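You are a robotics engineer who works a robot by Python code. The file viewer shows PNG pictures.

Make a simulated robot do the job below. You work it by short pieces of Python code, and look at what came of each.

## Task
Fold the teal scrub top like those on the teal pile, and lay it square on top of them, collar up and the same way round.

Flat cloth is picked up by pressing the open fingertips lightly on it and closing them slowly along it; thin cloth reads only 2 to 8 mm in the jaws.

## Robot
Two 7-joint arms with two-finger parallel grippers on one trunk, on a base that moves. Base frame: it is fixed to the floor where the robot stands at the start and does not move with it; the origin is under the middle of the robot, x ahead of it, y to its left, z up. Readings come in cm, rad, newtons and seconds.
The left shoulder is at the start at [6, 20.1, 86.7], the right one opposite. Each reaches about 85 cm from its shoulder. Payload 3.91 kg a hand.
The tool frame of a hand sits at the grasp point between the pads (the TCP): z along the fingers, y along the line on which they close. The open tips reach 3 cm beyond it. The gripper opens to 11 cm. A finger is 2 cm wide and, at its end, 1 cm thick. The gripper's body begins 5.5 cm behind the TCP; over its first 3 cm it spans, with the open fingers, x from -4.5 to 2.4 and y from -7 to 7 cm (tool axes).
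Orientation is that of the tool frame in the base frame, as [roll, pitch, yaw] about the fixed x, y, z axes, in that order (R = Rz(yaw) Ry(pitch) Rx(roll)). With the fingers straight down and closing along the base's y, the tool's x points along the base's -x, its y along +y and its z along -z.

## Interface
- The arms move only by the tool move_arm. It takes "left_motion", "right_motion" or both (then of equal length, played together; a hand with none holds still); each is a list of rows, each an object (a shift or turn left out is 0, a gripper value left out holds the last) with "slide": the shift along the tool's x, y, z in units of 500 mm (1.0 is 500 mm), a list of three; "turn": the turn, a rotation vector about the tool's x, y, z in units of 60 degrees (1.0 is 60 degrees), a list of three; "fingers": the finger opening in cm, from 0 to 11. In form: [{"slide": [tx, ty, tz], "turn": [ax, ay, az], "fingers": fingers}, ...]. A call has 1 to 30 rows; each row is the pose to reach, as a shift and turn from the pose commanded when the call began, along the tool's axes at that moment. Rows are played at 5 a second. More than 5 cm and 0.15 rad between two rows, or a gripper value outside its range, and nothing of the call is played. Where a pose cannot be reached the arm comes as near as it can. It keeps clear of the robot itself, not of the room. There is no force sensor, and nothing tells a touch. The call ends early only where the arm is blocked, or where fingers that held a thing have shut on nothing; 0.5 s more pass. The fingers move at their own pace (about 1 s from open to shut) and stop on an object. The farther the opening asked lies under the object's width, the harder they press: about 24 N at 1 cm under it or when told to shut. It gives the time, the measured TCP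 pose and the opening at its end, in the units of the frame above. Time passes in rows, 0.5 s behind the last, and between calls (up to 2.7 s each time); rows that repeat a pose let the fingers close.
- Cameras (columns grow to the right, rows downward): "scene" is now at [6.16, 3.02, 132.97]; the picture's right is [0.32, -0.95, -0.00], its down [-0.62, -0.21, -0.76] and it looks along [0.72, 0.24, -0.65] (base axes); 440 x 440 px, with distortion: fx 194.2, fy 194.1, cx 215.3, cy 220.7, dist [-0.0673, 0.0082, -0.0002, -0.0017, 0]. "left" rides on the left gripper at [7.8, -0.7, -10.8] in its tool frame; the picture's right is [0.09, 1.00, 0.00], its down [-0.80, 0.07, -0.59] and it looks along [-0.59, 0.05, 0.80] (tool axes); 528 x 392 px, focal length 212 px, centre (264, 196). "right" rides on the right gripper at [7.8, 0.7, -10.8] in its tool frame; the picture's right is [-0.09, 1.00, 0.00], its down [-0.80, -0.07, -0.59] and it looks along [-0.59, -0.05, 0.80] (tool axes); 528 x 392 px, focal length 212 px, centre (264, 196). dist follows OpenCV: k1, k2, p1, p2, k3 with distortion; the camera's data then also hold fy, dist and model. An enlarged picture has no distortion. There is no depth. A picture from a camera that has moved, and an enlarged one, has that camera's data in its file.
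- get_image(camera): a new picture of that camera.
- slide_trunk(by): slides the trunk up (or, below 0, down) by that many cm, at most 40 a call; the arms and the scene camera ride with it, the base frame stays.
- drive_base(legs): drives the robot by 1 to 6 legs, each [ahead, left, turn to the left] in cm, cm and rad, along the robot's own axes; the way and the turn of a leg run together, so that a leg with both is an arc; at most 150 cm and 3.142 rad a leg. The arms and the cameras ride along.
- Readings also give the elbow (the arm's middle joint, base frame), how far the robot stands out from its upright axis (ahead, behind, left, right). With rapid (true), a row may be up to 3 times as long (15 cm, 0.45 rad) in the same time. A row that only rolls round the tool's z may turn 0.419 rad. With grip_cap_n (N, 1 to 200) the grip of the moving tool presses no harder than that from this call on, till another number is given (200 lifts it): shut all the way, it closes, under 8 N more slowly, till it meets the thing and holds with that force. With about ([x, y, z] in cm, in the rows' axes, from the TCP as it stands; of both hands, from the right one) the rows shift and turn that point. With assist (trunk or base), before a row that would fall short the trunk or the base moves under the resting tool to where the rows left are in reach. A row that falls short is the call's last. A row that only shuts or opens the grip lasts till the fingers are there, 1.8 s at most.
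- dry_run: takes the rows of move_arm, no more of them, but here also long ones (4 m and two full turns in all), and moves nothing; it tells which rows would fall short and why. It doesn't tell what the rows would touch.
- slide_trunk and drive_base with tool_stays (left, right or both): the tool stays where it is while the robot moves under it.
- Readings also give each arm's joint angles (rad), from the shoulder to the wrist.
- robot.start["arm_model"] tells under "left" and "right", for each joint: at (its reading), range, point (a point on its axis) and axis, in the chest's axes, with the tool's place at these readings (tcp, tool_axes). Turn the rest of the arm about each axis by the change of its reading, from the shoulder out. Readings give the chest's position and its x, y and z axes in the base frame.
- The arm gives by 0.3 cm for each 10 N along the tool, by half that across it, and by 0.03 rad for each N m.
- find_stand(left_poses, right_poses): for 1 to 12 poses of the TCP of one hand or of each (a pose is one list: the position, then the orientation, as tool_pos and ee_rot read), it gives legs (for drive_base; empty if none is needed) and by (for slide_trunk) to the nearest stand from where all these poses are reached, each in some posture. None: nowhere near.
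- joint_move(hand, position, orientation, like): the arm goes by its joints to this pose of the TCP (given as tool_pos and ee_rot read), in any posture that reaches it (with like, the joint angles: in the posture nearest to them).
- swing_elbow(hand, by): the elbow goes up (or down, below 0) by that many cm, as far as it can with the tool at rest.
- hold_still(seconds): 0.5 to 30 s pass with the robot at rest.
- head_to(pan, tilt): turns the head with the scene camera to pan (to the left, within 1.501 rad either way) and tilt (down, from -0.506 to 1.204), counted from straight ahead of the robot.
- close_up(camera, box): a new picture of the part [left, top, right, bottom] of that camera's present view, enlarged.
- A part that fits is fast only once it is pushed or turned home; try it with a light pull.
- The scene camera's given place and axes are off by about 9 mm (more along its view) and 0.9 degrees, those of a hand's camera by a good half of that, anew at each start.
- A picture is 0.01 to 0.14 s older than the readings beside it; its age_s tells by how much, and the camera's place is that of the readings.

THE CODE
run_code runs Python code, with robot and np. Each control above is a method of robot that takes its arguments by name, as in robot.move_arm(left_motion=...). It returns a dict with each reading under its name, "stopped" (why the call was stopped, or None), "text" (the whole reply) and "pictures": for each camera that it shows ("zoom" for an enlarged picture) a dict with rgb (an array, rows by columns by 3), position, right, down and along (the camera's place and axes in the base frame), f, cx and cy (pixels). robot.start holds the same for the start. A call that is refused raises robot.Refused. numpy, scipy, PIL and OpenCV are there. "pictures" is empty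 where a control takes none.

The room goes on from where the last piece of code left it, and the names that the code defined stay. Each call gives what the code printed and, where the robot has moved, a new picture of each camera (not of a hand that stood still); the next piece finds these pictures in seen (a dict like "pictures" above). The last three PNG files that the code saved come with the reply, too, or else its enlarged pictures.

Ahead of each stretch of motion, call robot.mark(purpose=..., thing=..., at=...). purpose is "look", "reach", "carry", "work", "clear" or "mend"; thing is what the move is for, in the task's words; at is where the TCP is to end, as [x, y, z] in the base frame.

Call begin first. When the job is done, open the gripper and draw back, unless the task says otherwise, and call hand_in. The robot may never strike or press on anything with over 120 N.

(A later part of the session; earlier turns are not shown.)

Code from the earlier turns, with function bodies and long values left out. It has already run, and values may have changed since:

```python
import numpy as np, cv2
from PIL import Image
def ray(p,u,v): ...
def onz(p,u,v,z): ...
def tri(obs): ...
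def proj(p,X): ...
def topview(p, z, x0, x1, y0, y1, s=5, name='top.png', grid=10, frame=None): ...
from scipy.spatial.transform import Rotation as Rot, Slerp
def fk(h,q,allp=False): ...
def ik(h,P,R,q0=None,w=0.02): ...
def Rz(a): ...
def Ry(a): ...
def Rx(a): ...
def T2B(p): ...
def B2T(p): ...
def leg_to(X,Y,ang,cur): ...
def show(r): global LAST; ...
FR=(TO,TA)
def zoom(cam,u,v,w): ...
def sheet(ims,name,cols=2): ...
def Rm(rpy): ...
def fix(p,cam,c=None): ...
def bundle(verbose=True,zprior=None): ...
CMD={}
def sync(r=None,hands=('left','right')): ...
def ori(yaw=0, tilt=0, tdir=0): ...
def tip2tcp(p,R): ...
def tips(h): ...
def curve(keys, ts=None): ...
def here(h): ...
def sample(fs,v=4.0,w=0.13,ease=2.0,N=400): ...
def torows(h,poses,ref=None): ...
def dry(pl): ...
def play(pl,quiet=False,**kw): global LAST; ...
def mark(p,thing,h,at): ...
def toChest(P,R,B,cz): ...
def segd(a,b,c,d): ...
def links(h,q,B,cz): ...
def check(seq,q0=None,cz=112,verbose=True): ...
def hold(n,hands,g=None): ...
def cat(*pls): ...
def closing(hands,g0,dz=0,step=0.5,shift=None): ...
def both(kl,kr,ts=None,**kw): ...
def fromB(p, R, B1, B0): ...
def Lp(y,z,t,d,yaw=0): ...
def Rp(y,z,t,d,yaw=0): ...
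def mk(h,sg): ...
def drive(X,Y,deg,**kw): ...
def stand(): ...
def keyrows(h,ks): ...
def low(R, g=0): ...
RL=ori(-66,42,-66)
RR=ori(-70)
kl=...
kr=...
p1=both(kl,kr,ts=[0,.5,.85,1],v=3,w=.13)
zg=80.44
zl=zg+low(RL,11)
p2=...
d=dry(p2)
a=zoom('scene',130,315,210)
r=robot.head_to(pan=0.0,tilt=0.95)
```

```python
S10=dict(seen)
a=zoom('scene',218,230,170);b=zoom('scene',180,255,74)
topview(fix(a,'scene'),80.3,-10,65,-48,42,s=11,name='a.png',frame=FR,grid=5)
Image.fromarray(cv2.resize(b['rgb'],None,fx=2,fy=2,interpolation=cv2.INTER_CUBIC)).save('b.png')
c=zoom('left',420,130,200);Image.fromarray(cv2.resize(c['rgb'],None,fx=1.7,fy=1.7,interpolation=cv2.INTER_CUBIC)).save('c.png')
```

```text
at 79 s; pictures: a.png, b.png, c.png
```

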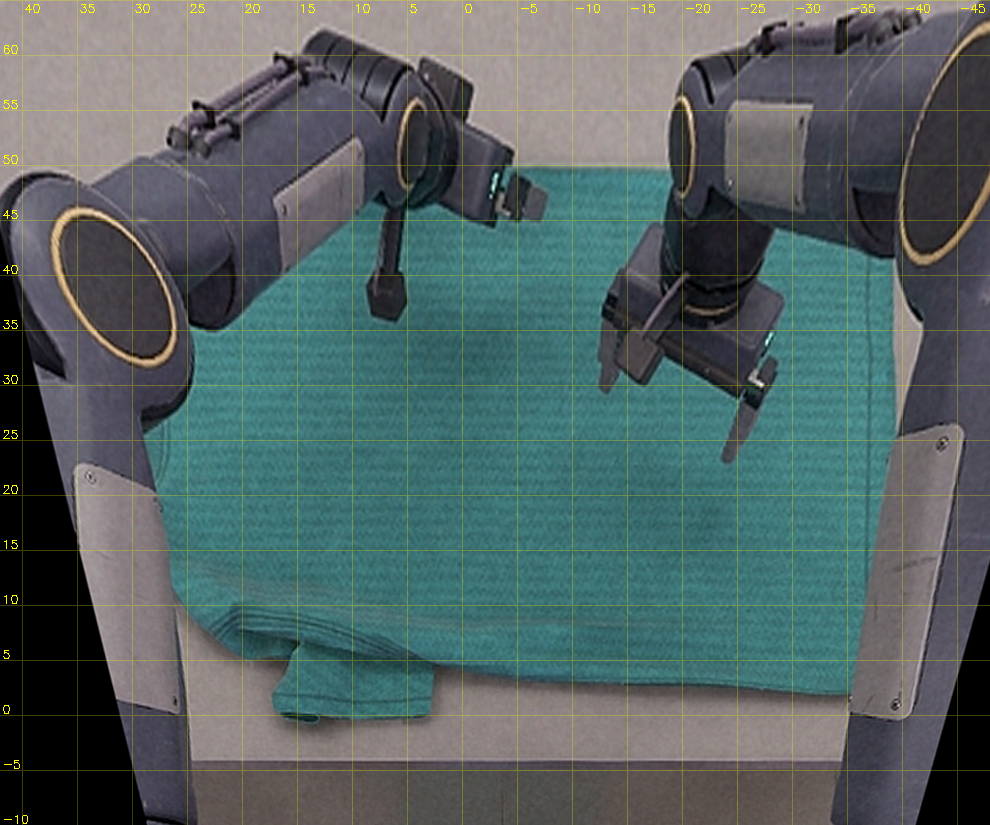

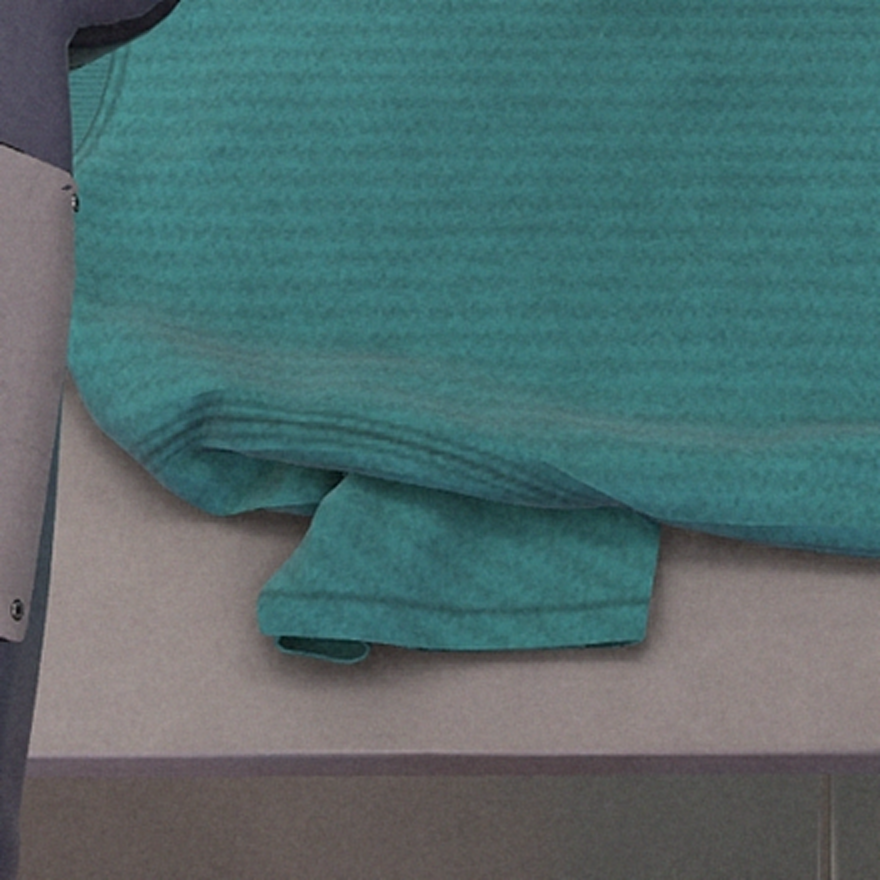

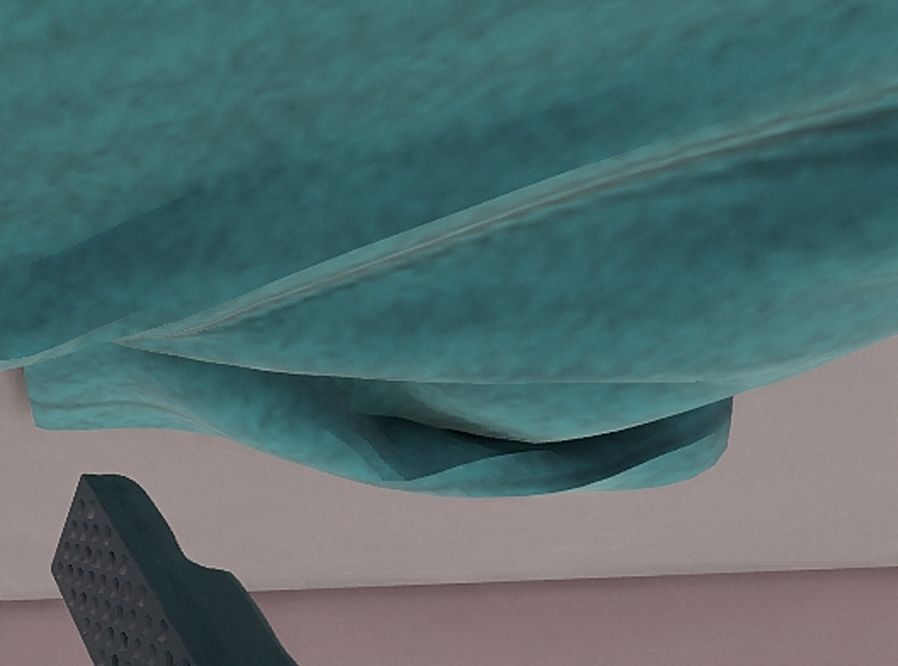

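```python
def mid(Ra,Rb,s): return Slerp([0,1],Rot.from_matrix([Ra,Rb]))(s).as_matrix()
RLn=ori(0,15,0);RRn=ori(0,30,0)
pl=both([((22,5,89),mid(CMD['left'][1],RLn,.55),7),((1.7,10,84.5),RLn,4.5)],[((13,-27,87.5),mid(CMD['right'][1],RRn,.55),7),((3.4,-35.3,84.5),RRn,4.5)],v=4)
d=dry(pl)
if 'every row' in d['text']:
    mark('reach','teal scrub top (near sleeve and hem corner)','left',pl['left'][-1][0])
    r=play(pl)
    S11=dict(zip(('left','right'),(robot.get_image(camera='left')['pictures']['left'],robot.get_image(camera='right')['pictures']['right'])))
    a=zoom('scene',218,230,170)
    topview(fix(a,'scene'),80.3,-10,65,-48,42,s=11,name='a.png',frame=FR,grid=5)
    b=zoom('left',264,150,300);c=zoom('right',264,150,300)
    sheet([topview(fix(b,'left'),80.4,-6,16,-2,26,s=22,name=None,frame=FR,grid=2),topview(fix(c,'right'),80.4,-6,16,-48,-20,s=22,name=None,frame=FR,grid=2)],'b.png')
```

```text
13 rows; every row is in reach
stopped: None clock 82.1
left T [ 0.92 10.03 87.4 ] rot [3.14, 0.263, -2.768] open 4.58 q [-0.684, 0.991, -0.604, 2.3, -0.384, -0.216, 0.691] elbowT [ -7.61   5.79 138.  ]
right T [  1.91 -35.33  87.14] rot [3.138, 0.52, -2.77] open 4.56 q [-0.11, 0.911, -0.791, 2.335, -0.667, -0.735, 0.34] elbowT [ -2.91 -28.41 134.9 ]
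baseT [-35.6   -3.69] head deg 0.22 chest z 114.47 out [40.0, 29.0, 30.0, 37.0]
left err [-0.    0.03  0.  ] rad 0.002
right err [ 0.01 -0.03  0.04] rad 0.005
at 82 s; pictures: scene, right, left, a.png, b.png
```

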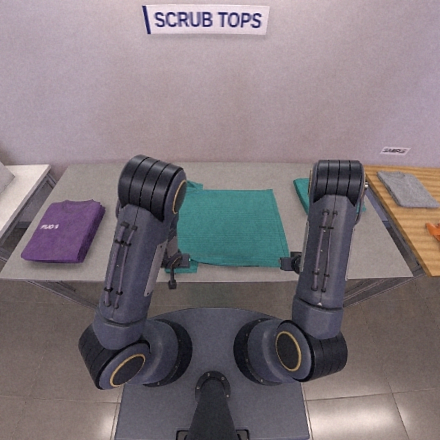

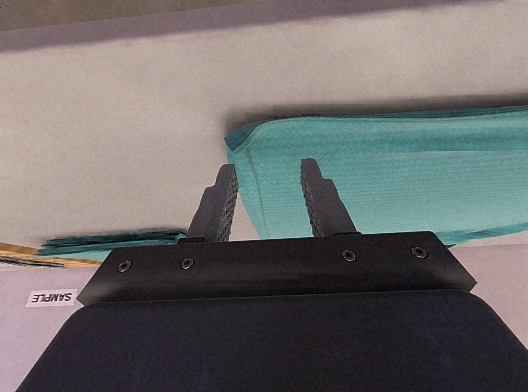

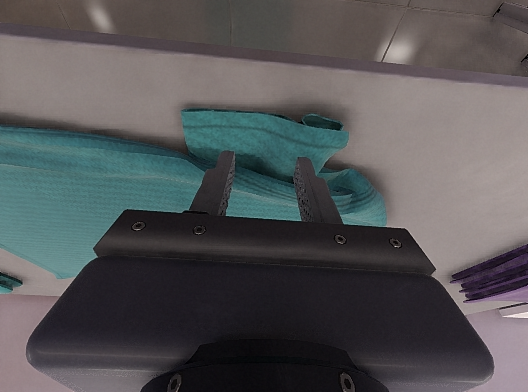

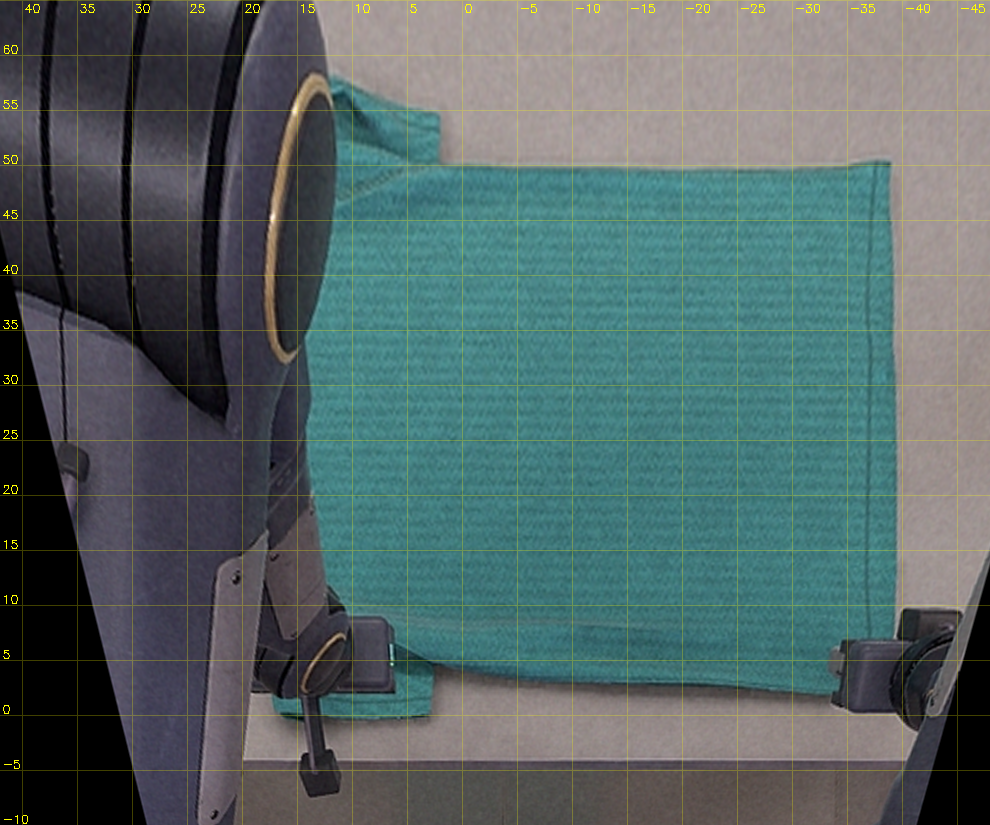

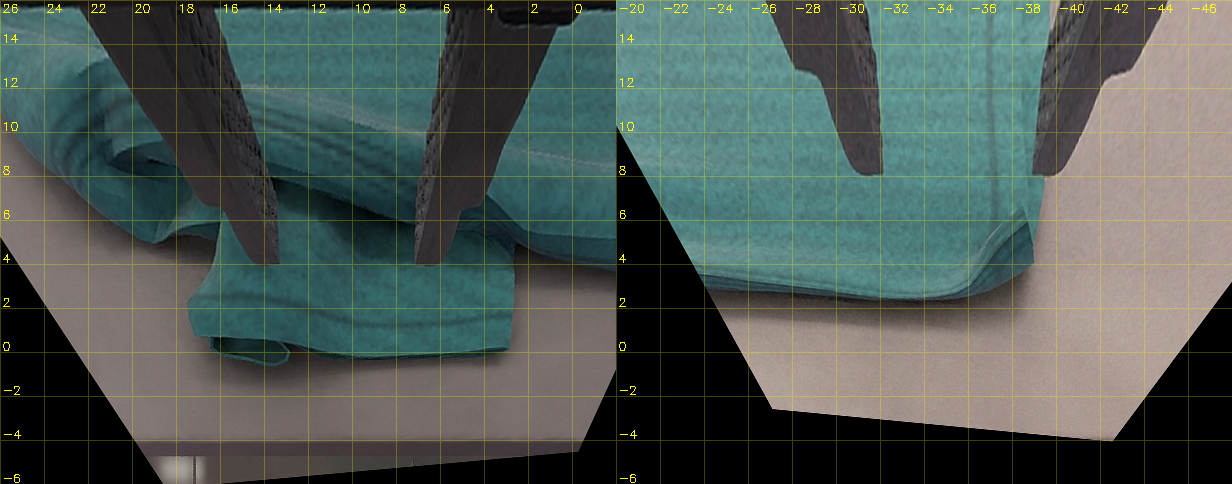

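```python
def pinch(tg,g0=4.5,shift=None,step=0.4,zc=80.05):
    # tg: hand -> (x,y[,z of the lowest corner]) ; the hand keeps its turn
    fs={}
    for h,t in tg.items():
        R=CMD[h][1];z=(t[2] if len(t)>2 else zc)+low(R,g0)
        fs[h]=curve([here(h),((t[0],t[1],z+1.5),R,g0),((t[0],t[1],z),R,g0)],[0,.65,1])
    p1=sample(fs,v=1.5)
    r=play(p1,quiet=True)
    for h in tg: print(h,'press',B2T(r[h+'_tool_pos'])-CMD[h][0])
    return play(closing(list(tg),g0,step=step,shift=shift))
mark('reach','teal scrub top (near sleeve and hem corner)','left',(1.4,9.5,83.2))
r=pinch({'left':(2.2,9.5),'right':(4.3,-34.8)},shift={'left':(0,-1,0),'right':(0,1.8,0)})
a=zoom('left',262,170,170);b=zoom('right',268,175,170);sheet([a['rgb'],b['rgb']],'a.png')
```

```text
left press [-0.05 -0.07  0.21]
right press [0.04 0.03 0.26]
stopped: None clock 86.4
left T [ 1.38  8.63 83.4 ] rot [3.135, 0.26, -2.77] open 0.58 q [-0.691, 1.166, -0.585, 2.224, -0.367, -0.288, 0.766] elbowT [ -5.58   2.2  133.8 ]
right T [  2.89 -33.07  83.39] rot [-3.14, 0.525, -2.766] open 0.55 q [-0.126, 1.084, -0.721, 2.285, -0.497, -0.808, 0.314] elbowT [  0.19 -25.98 130.6 ]
baseT [-35.6   -3.69] head deg 0.22 chest z 114.44 out [43.0, 29.0, 30.0, 35.0]
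left err [-0.05  0.13  0.21] rad 0.007
right err [ 0.09 -0.07  0.28] rad 0.002
at 86 s; pictures: scene, right, left, a.png
```

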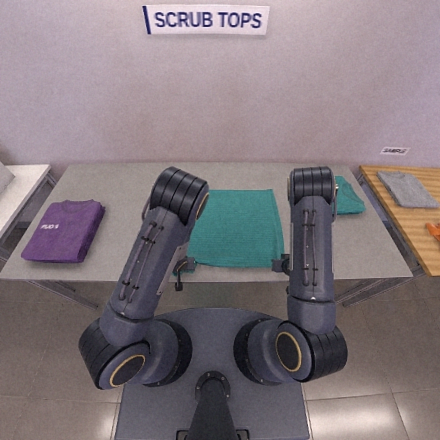

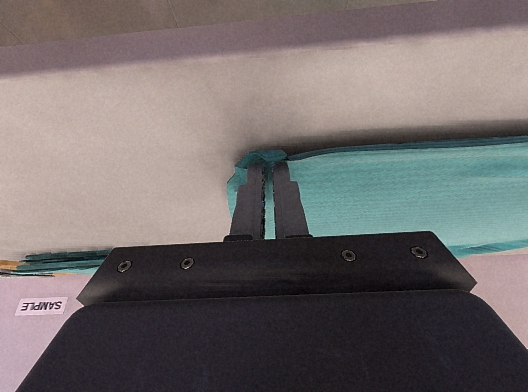

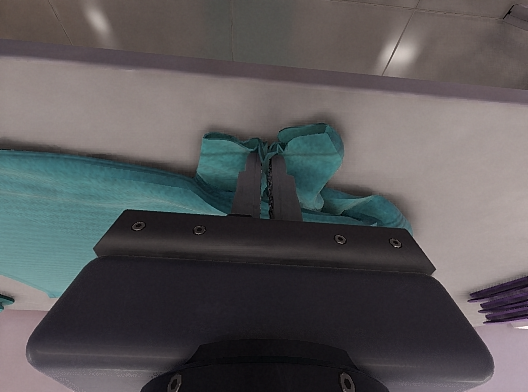

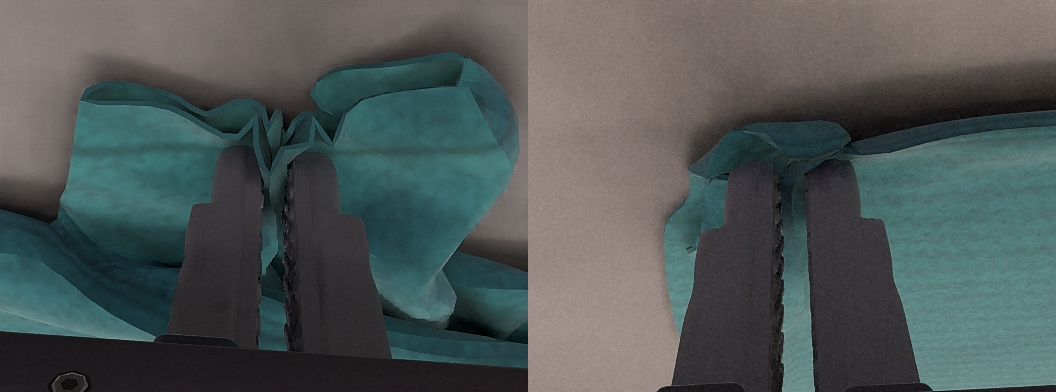

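```python
def arc(Xf,r,phi,y,sgn=1,z0=80.5): # phi 0 = open, 180 = folded ; sgn +1: flap comes from the near side
    return (Xf-sgn*r*np.cos(np.radians(phi)),y,z0+r*np.sin(np.radians(phi)))
kl=[((0.8,8.3,84),ori(0,14),0),(arc(13.2,17.3,38,7.6),ori(0,10),0),(arc(13.2,18,62,7.2),ori(0,3),0),(arc(13.2,18.5,88,7),ori(0,-8),0)]
kr=[((3.9,-33.0,82.4),ori(0,27),0),(arc(12.3,8.7,38,-33.1),ori(0,18),0),(arc(12.3,9,62,-33.2),ori(0,5),0),(arc(12.3,9.3,88,-33.2),ori(0,-10),0)]
pl=both(kl,kr,ts=[0,.15,.42,.7,1],v=2.5,w=.1,ease=3)
d=dry(pl)
if 'every row' in d['text']:
    mark('work','teal scrub top (fold the near side in)','left',(31,6,86))
    r=play(pl,quiet=True);print(r['stopped'],r['left_opening'],r['right_opening'])
    if not r['stopped']:
        r=drive(-21.5,-9,0,tool_stays='both');print(tips('left'),tips('right'))
    a=zoom('scene',200,270,200);Image.fromarray(cv2.resize(a['rgb'],None,fx=2,fy=2,interpolation=cv2.INTER_CUBIC)).save('a.png')
```

```text
15 rows; every row is in reach
None 0.36 0.24
stopped: None clock 94.5
left T [ 12.54   7.06 101.93] rot [3.14, -0.14, -2.763] open 0.36 q [-0.445, 0.412, -0.297, 2.108, -0.271, 0.855, 0.384] elbowT [ -3.65  15.84 145.6 ]
right T [ 12.35 -33.16  92.82] rot [3.14, -0.178, -2.766] open 0.24 q [0.18, 0.583, 0.068, 2.126, -0.658, 0.691, 0.48] elbowT [  2.64 -42.42 139.8 ]
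baseT [-21.57  -9.52] head deg 0.33 chest z 114.48 out [43.0, 29.0, 31.0, 40.0]
[12.12  7.07 98.96] [ 11.81 -33.16  89.87]
at 95 s; pictures: scene, right, left, a.png
```

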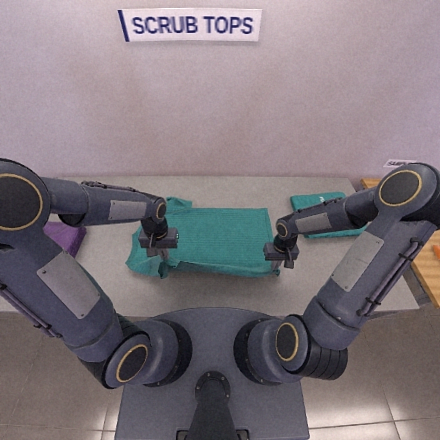

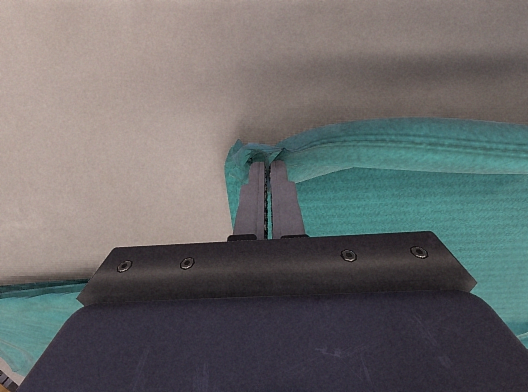

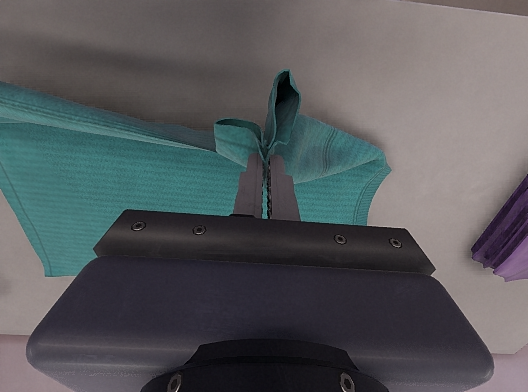

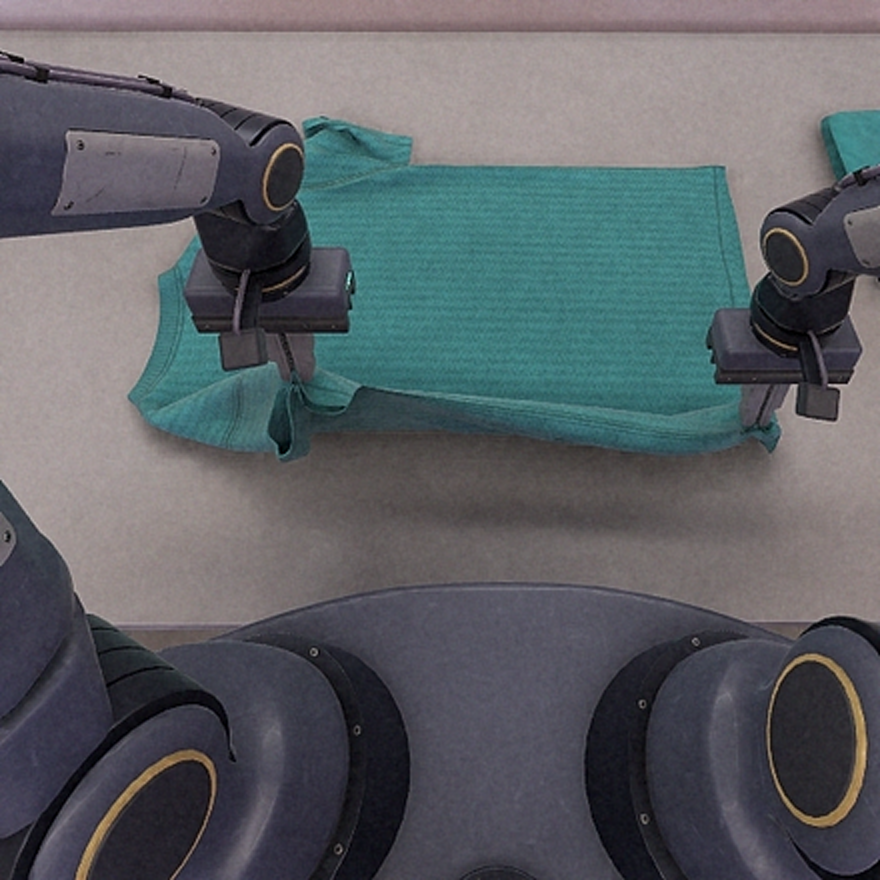

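```python
for h in ('left','right'): CMD[h][2]=0
kl=[(arc(13.2,17.3,118,6.7),ori(0,-22),0),(arc(13.2,16.7,146,6.3),ori(0,-34),0),((28.7,6,83.6),ori(0,-42),0)]
kr=[(arc(12.3,8.7,116,-33.3),ori(0,-27),0),(arc(12.3,8.2,140,-33.4),ori(0,-42),0),((19.2,-33.5,83.2),ori(0,-54),0)]
pl=both(kl,kr,v=2.5,w=.1,ease=3)
d=dry(pl)
if 'every row' in d['text']:
    mark('work','teal scrub top (fold the near side in)','left',pl['left'][-1][0])
    r=play(pl)
    a=zoom('scene',200,250,200);topview(fix(a,'scene'),80.8,0,65,-48,42,s=11,name='a.png',frame=FR,grid=5)
```

```text
14 rows; every row is in reach
stopped: None clock 97.9
left T [30.7   5.95 85.8 ] rot [3.14, -0.735, -2.768] open 0.36 q [-0.065, 1.497, -0.206, 0.651, -0.08, 1.745, 0.115] elbowT [ 17.83   9.53 117.6 ]
right T [ 21.65 -33.52  85.  ] rot [-3.138, -0.942, -2.768] open 0.24 q [0.209, 1.34, 0.065, 1.038, -0.403, 1.707, 0.169] elbowT [ 16.49 -38.63 119.4 ]
baseT [-21.58  -9.51] head deg 0.33 chest z 114.48 out [72.0, 29.0, 29.0, 36.0]
left err [-0.01 -0.05 -0.03] rad 0.004
right err [ 0.03 -0.02  0.04] rad 0.003
at 98 s; pictures: scene, right, left, a.png
```

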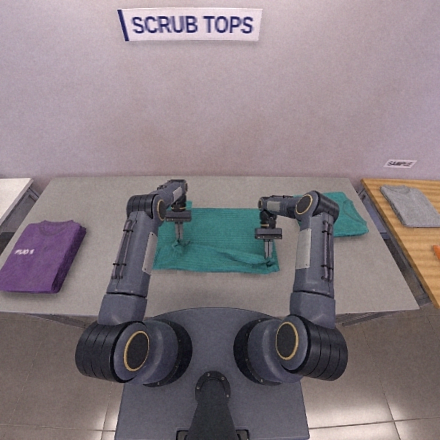

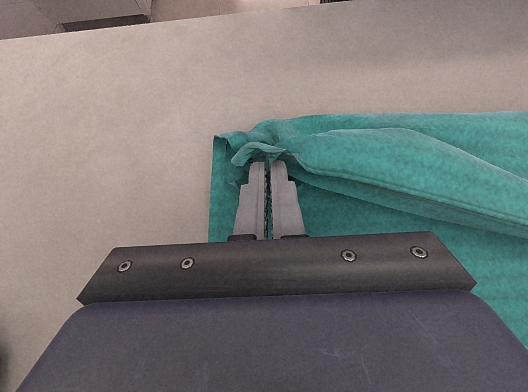

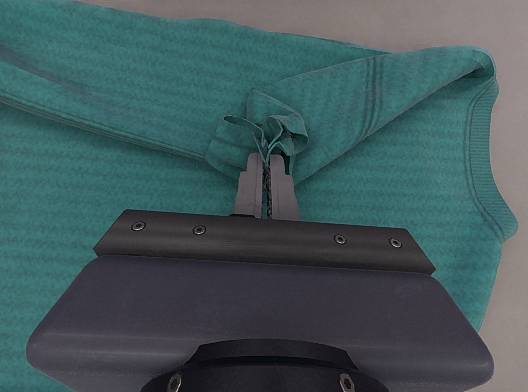

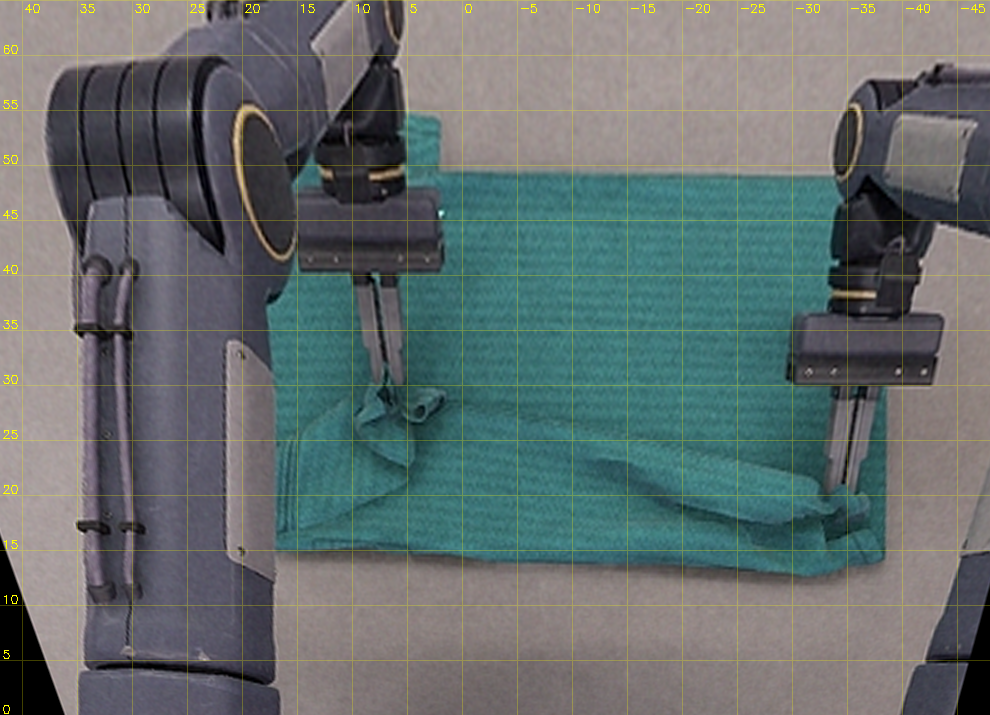

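```python
S12=dict(seen)
a=topview(fix(S12['left'],'left'),80.8,5,42,-20,36,s=18,name='a.png',frame=FR,grid=2)
a=topview(fix(S12['right'],'right'),80.8,5,30,-44,-8,s=24,name='b.png',frame=FR,grid=2)
```

```text
at 98 s; pictures: a.png, b.png
```

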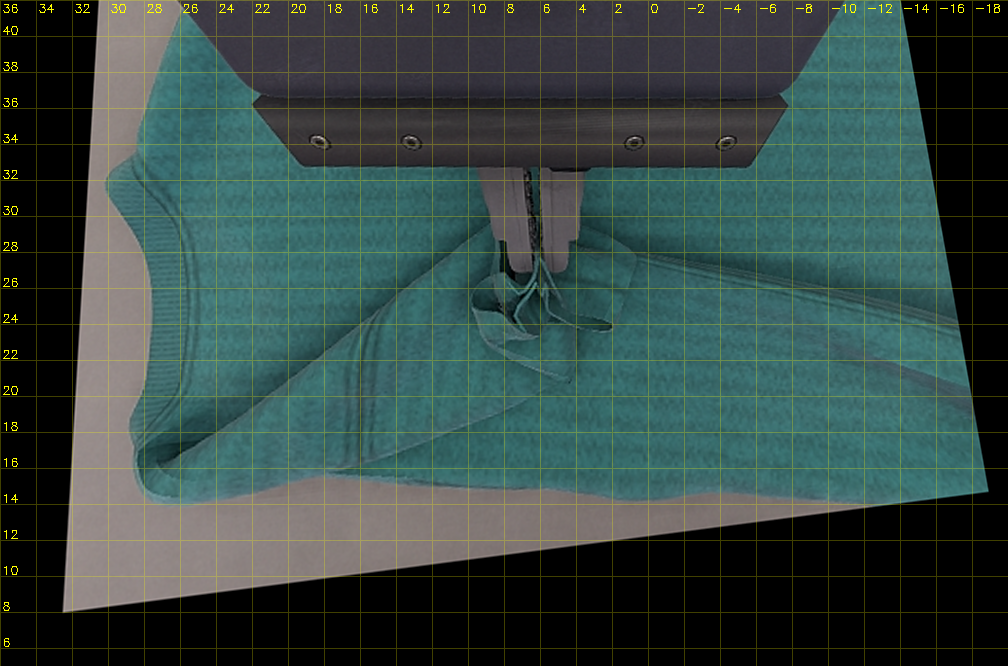

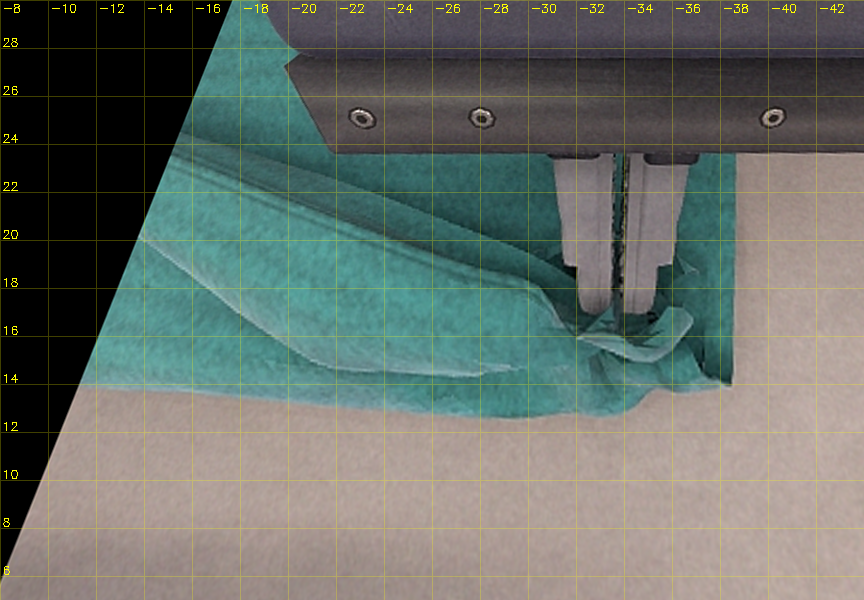

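```python
kl=[((25.5,6.4,94),ori(0,-36),0),((15,6.8,98.8),ori(0,-28),0),((6,6.8,96.5),ori(0,-22),0),((3.5,6.8,90.5),ori(0,-22),0)]
kr=[((19,-33,87.8),ori(0,-40),0),((13.5,-32.7,89.8),ori(0,-24),0),((8,-32.6,88.2),ori(0,-14),0),((5.8,-32.6,84.6),ori(0,-10),0)]
p1=both(kl,kr,v=2.8,w=.12,ease=2)
e={h:(p1[h][-1][0]+3*p1[h][-1][1][:,2],p1[h][-1][1],0) for h in p1}
kl=[((12,6.8,92.5),ori(0,-28),0),((21,6.8,89.5),ori(0,-36),0),((27.3,6.8,83.6),ori(0,-42),0)]
kr=[((11.5,-32.6,86),ori(0,-26),0),((16.5,-32.6,85),ori(0,-42),0),((19.6,-32.7,83.1),ori(0,-54),0)]
p2=sample({'left':curve([e['left']]+kl),'right':curve([e['right']]+kr)},v=2.5,w=.12,ease=2)
d=dry(cat(p1,p2))
if 'every row' in d['text']:
    mark('mend','teal scrub top (near fold too far in)','left',p2['left'][-1][0])
    r=play(p1,quiet=True)
    if not r['stopped']: r=play(p2)
    L=robot.get_image(camera='left')['pictures']['left'];Rr=robot.get_image(camera='right')['pictures']['right']
    a=topview(fix(L,'left'),80.8,5,42,-20,36,s=18,name='a.png',frame=FR,grid=2)
    a=topview(fix(Rr,'right'),80.8,5,30,-44,-8,s=24,name='b.png',frame=FR,grid=2)
    a=zoom('scene',200,250,200);topview(fix(a,'scene'),80.8,0,65,-48,42,s=11,name='c.png',frame=FR,grid=5)
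```

```text
31 rows; every row is in reach
stopped: None clock 108.9
left T [29.36  6.74 85.83] rot [-3.138, -0.735, -2.77] open 0.36 q [-0.056, 1.44, -0.185, 0.771, -0.105, 1.681, 0.117] elbowT [ 17.57  10.49 119.3 ]
right T [ 21.96 -32.69  84.86] rot [3.136, -0.937, -2.759] open 0.24 q [0.209, 1.354, 0.091, 1.023, -0.412, 1.714, 0.185] elbowT [ 16.66 -38.48 119.  ]
baseT [-21.58  -9.51] head deg 0.33 chest z 114.48 out [70.0, 29.0, 29.0, 36.0]
left err [ 0.06 -0.06  0.  ] rad 0.004
right err [-0.07  0.01 -0.  ] rad 0.007
at 109 s; pictures: scene, right, left, a.png, b.png, c.png
```

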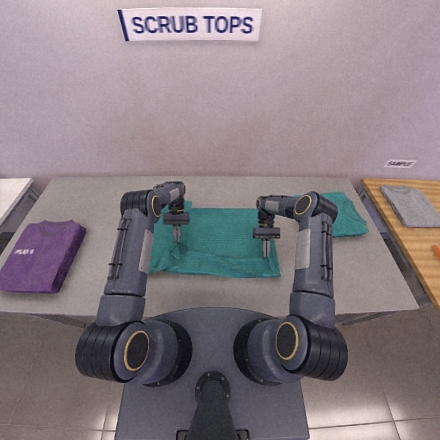

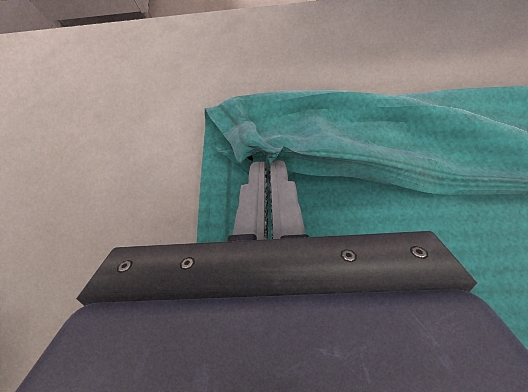

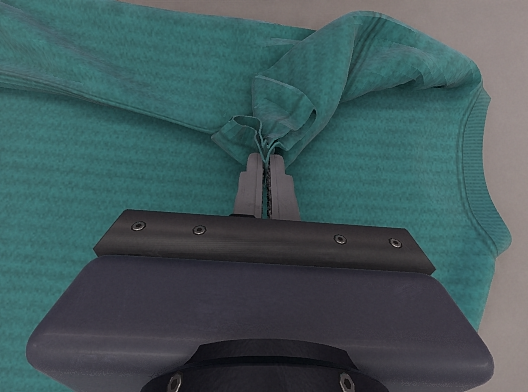

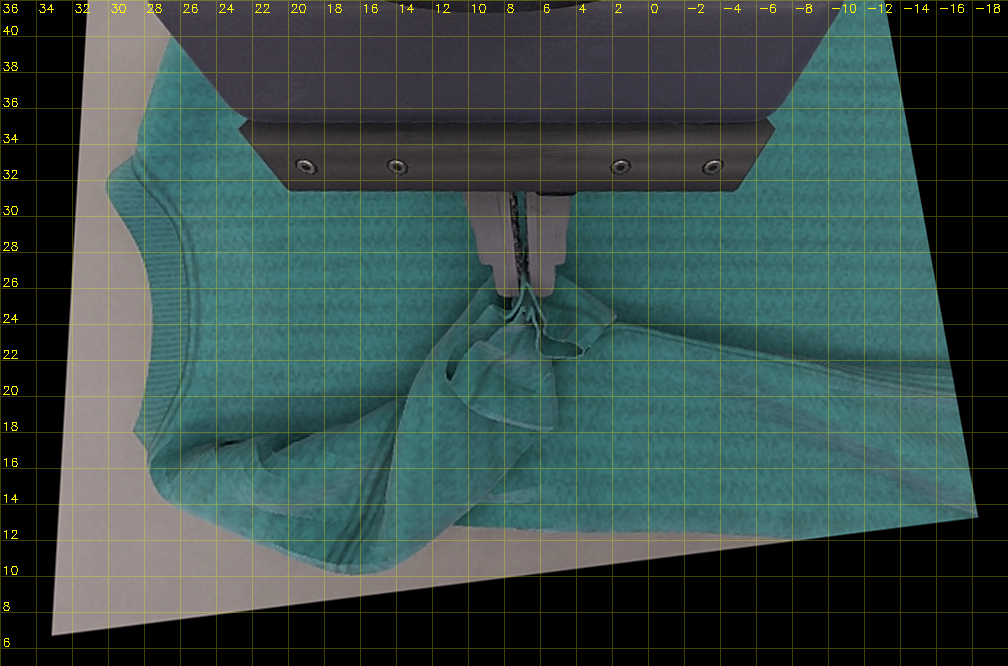

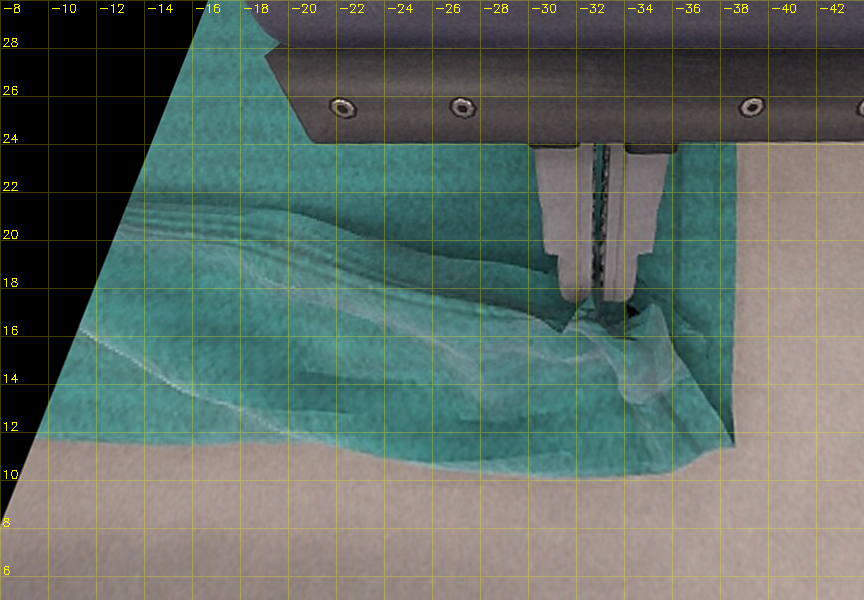

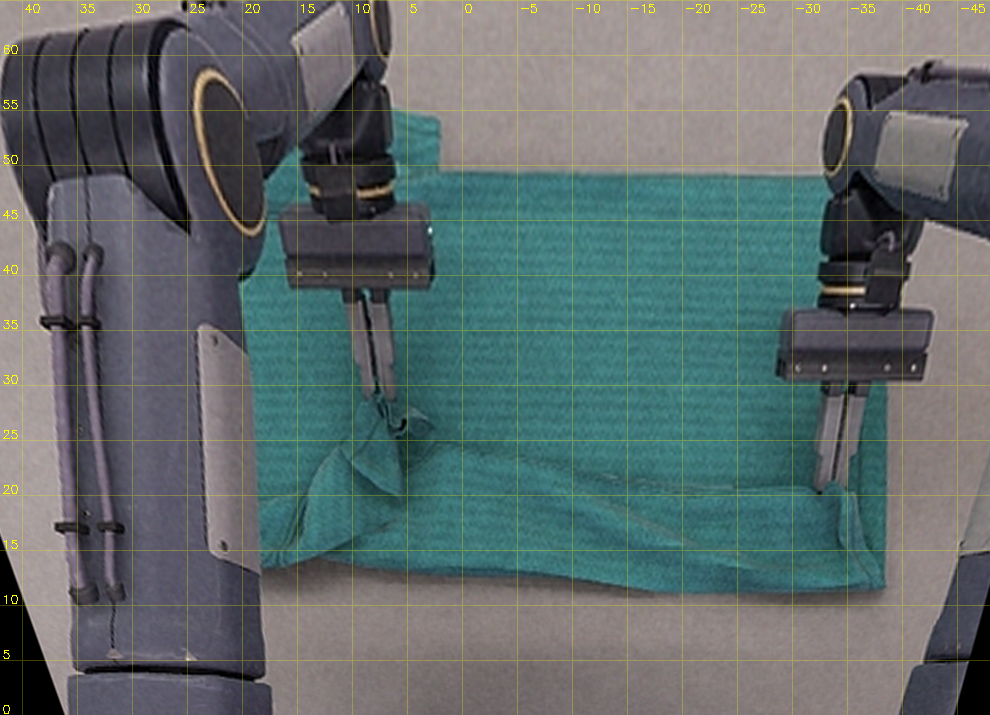

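```python
Rk=ori(0,-42)
kl=[((22,5,92.5),Rk,0),((12,3.5,95.5),Rk,0),((3,3,93),Rk,0),((-1.5,4,88.5),Rk,0),((-3,5.3,85.5),Rk,0)]
p1=sample({'left':curve([here('left')]+kl,[0,.24,.48,.72,.9,1])},v=3,ease=2)
d=dry(p1)
if 'every row' in d['text']:
    mark('mend','teal scrub top (near shoulder tucked)','left',p1['left'][-1][0])
    r=play(p1)
    L=robot.get_image(camera='left')['pictures']['left']
    a=zoom('scene',170,270,120);topview(fix(a,'scene'),80.8,-8,42,-20,40,s=16,name='c.png',frame=FR,grid=5)
```

```text
16 rows; every row is in reach
stopped: None clock 112.8
left T [-0.97  5.22 87.67] rot [-3.138, -0.733, -2.77] open 0.36 q [-0.225, 1.007, -0.199, 2.149, -0.082, 0.764, 0.262] elbowT [ 12.05  10.95 133.7 ]
right T [ 22.04 -32.68  84.89] rot [3.135, -0.937, -2.759] open 0.24 q [0.208, 1.358, 0.091, 1.016, -0.412, 1.717, 0.183] elbowT [ 16.69 -38.39 118.9 ]
baseT [-21.58  -9.51] head deg 0.33 chest z 114.52 out [66.0, 29.0, 29.0, 36.0]
left err [ 0.03 -0.08 -0.06] rad 0.003
at 113 s; pictures: scene, left, c.png
```

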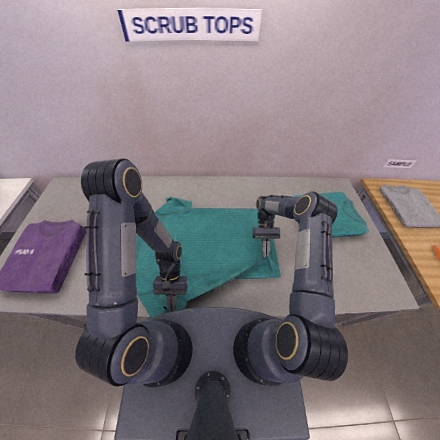

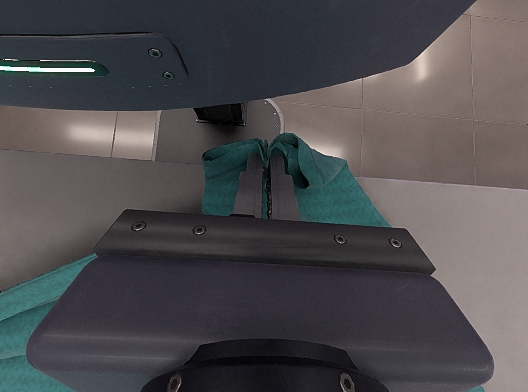

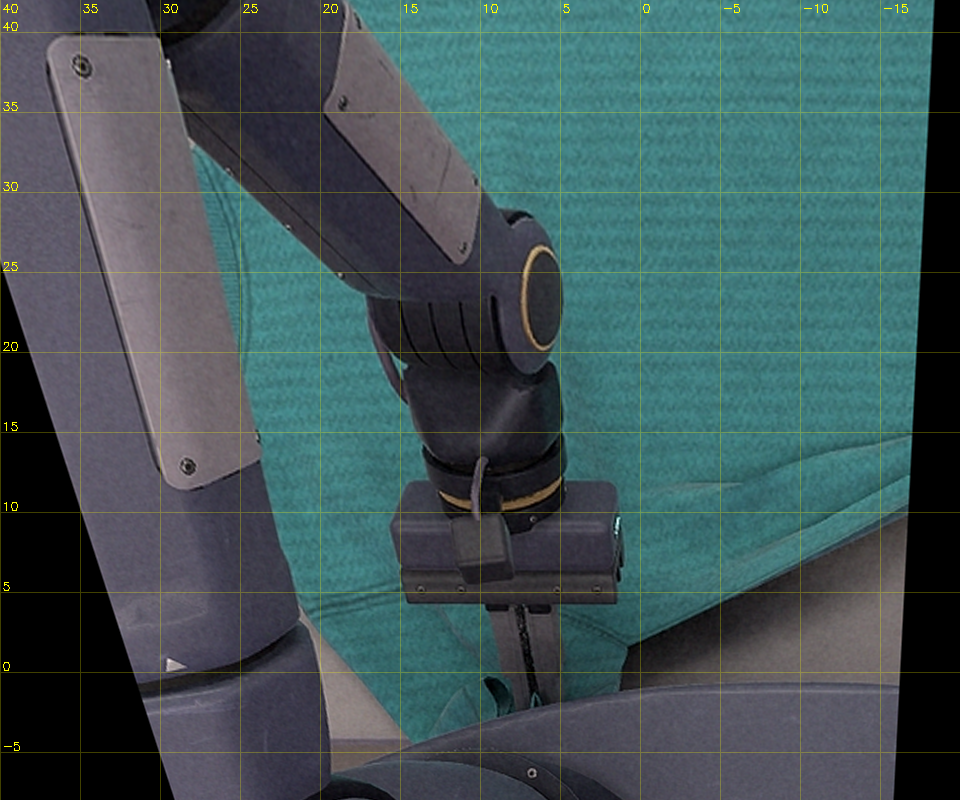

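```python
kl=[((3,6.3,91.5),Rk,0),((12,7,94.3),Rk,0),((21,6.8,91.3),Rk,0),((27.6,6.3,83.6),Rk,0)]
p1=sample({'left':curve([here('left')]+kl)},v=2.6,ease=2)
d=dry(p1)
if 'every row' in d['text']:
    mark('work','teal scrub top (fold the near side in)','left',p1['left'][-1][0])
    r=play(p1)
    L=robot.get_image(camera='left')['pictures']['left'];Rr=robot.get_image(camera='right')['pictures']['right']
    a=topview(fix(L,'left'),80.8,5,42,-20,36,s=18,name='a.png',frame=FR,grid=2)
    a=topview(fix(Rr,'right'),80.8,5,30,-44,-8,s=24,name='b.png',frame=FR,grid=2)
    a=zoom('scene',200,250,200);topview(fix(a,'scene'),80.8,0,65,-48,42,s=11,name='c.png',frame=FR,grid=5)
```

```text
17 rows; every row is in reach
stopped: None clock 117.1
left T [29.65  6.25 85.82] rot [-3.138, -0.735, -2.77] open 0.36 q [-0.066, 1.456, -0.199, 0.744, -0.087, 1.693, 0.117] elbowT [ 17.7   10.01 119.  ]
right T [ 22.05 -32.71  84.89] rot [3.136, -0.937, -2.759] open 0.24 q [0.208, 1.356, 0.091, 1.019, -0.412, 1.716, 0.183] elbowT [ 16.66 -38.48 119.  ]
baseT [-21.58  -9.51] head deg 0.33 chest z 114.52 out [71.0, 29.0, 29.0, 36.0]
left err [ 0.05 -0.05 -0.01] rad 0.004
at 117 s; pictures: scene, left, a.png, b.png, c.png
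```

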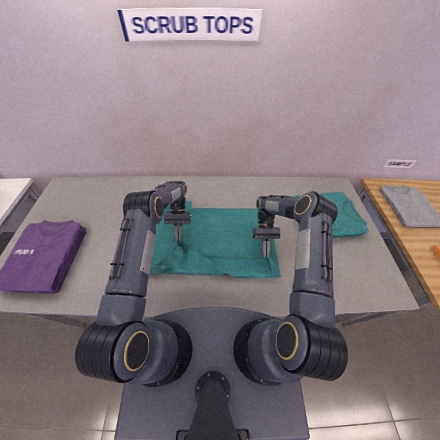

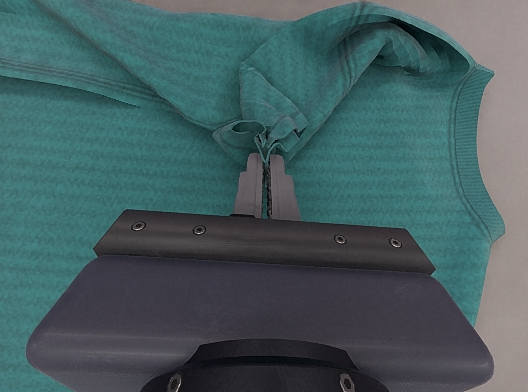

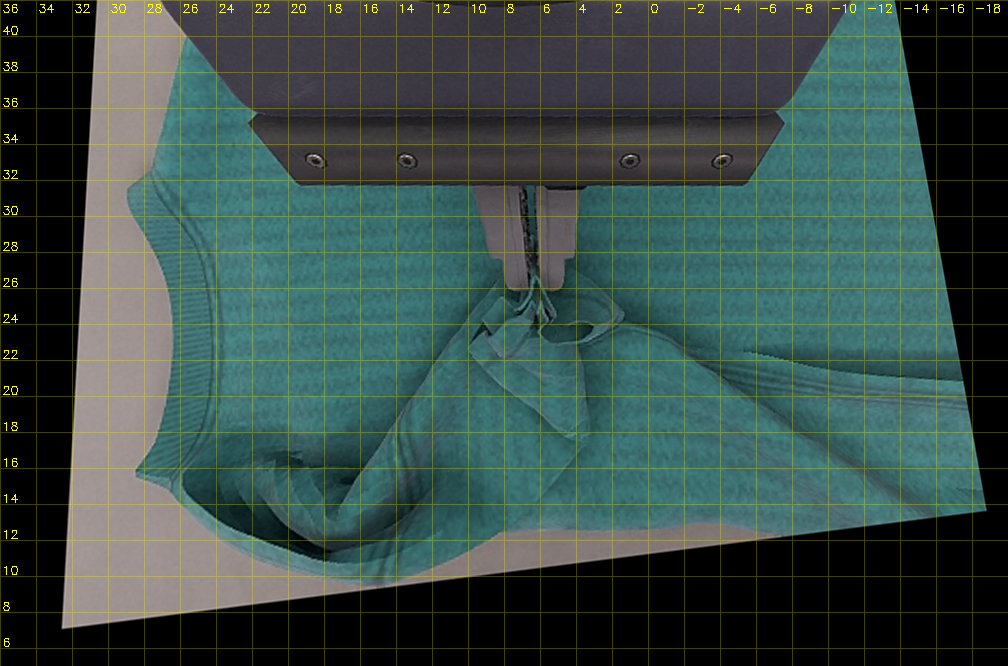

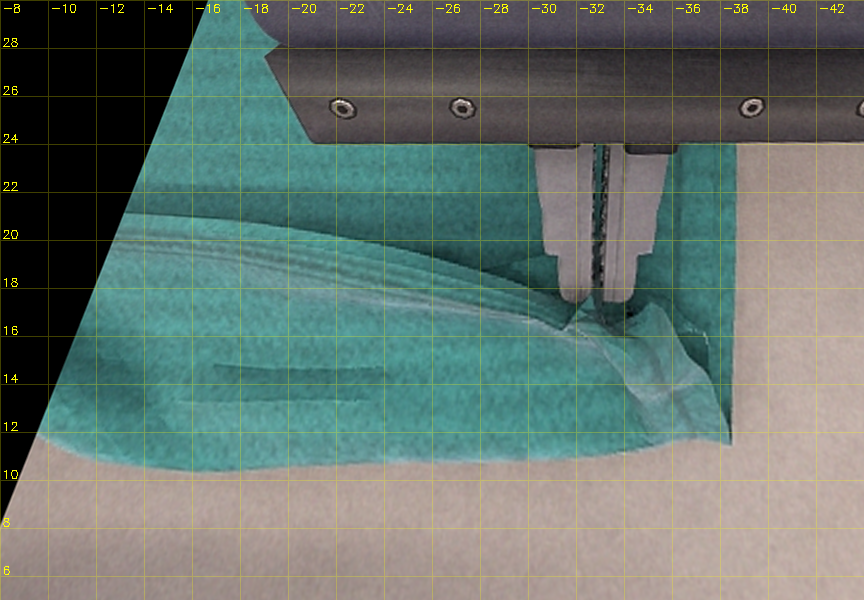

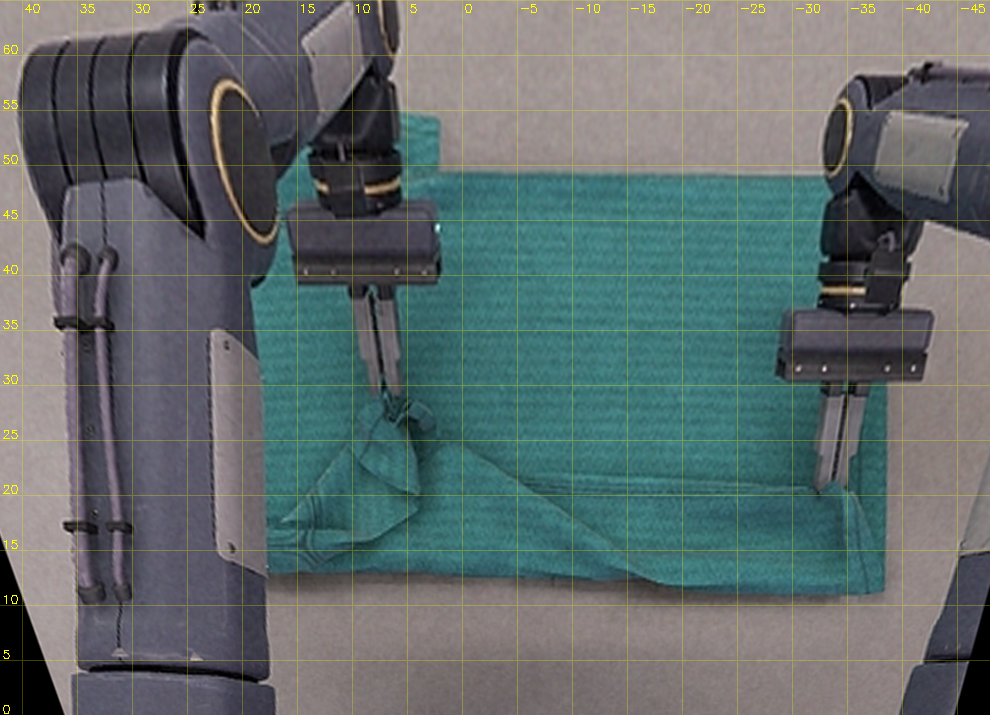

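```python
def release(moves,g=4.5,n0=3):
    # moves: hand -> list of (tip, R) ; first rows open the jaws while creeping toward the first key
    p0={h:[(CMD[h][0]+(np.array(m[0][0])-tips(h))*(i+1)/n0,CMD[h][1],g) for i in range(n0)] for h,m in moves.items()}
    fs={h:curve([(np.array(m[0][0],float),CMD[h][1],g)]+[(k[0],k[1],k[2] if len(k)>2 else g) for k in m[1:]]) for h,m in moves.items()}
    return cat(p0,sample(fs,v=3.5,w=.13,ease=2))
pl=release({'left':[((28.6,6.3,83.4),None),((31,7,87),ori(0,-38)),((27,11,92),ori(0,-20))],
            'right':[((20.8,-32.8,82.8),None),((24,-33,86),ori(0,-45)),((33,-34,92),ori(0,-15))]})
d=dry(pl)
if 'every row' in d['text']:
    mark('clear','teal scrub top','left',pl['left'][-1][0])
    r=play(pl)
    L=robot.get_image(camera='left')['pictures']['left'];Rr=robot.get_image(camera='right')['pictures']['right']
    b=zoom('left',300,120,330);Image.fromarray(cv2.resize(b['rgb'],None,fx=2,fy=2,interpolation=cv2.INTER_CUBIC)).save('b.png')
    a=topview(fix(L,'left'),81.3,5,42,-20,36,s=18,name='a.png',frame=FR,grid=2)
    a=zoom('scene',200,250,200);topview(fix(a,'scene'),80.8,0,65,-48,42,s=11,name='c.png',frame=FR,grid=5)
```

```text
11 rows; every row is in reach
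stopped: None clock 120.0
left T [28.08 10.88 94.77] rot [-3.142, -0.353, -2.766] open 4.51 q [-0.14, 0.944, -0.239, 1.354, -0.159, 1.215, 0.105] elbowT [ 11.29  13.93 134.4 ]
right T [ 33.76 -33.98  94.86] rot [3.142, -0.264, -2.766] open 4.51 q [0.159, 0.995, 0.161, 1.147, -0.504, 1.309, 0.204] elbowT [ 12.36 -40.12 130.3 ]
baseT [-21.58  -9.51] head deg 0.33 chest z 114.48 out [66.0, 29.0, 29.0, 38.0]
left err [ 0.05 -0.12 -0.05] rad 0.004
right err [-0.02  0.02 -0.04] rad 0.002
at 120 s; pictures: scene, right, left, b.png, a.png, c.png
```

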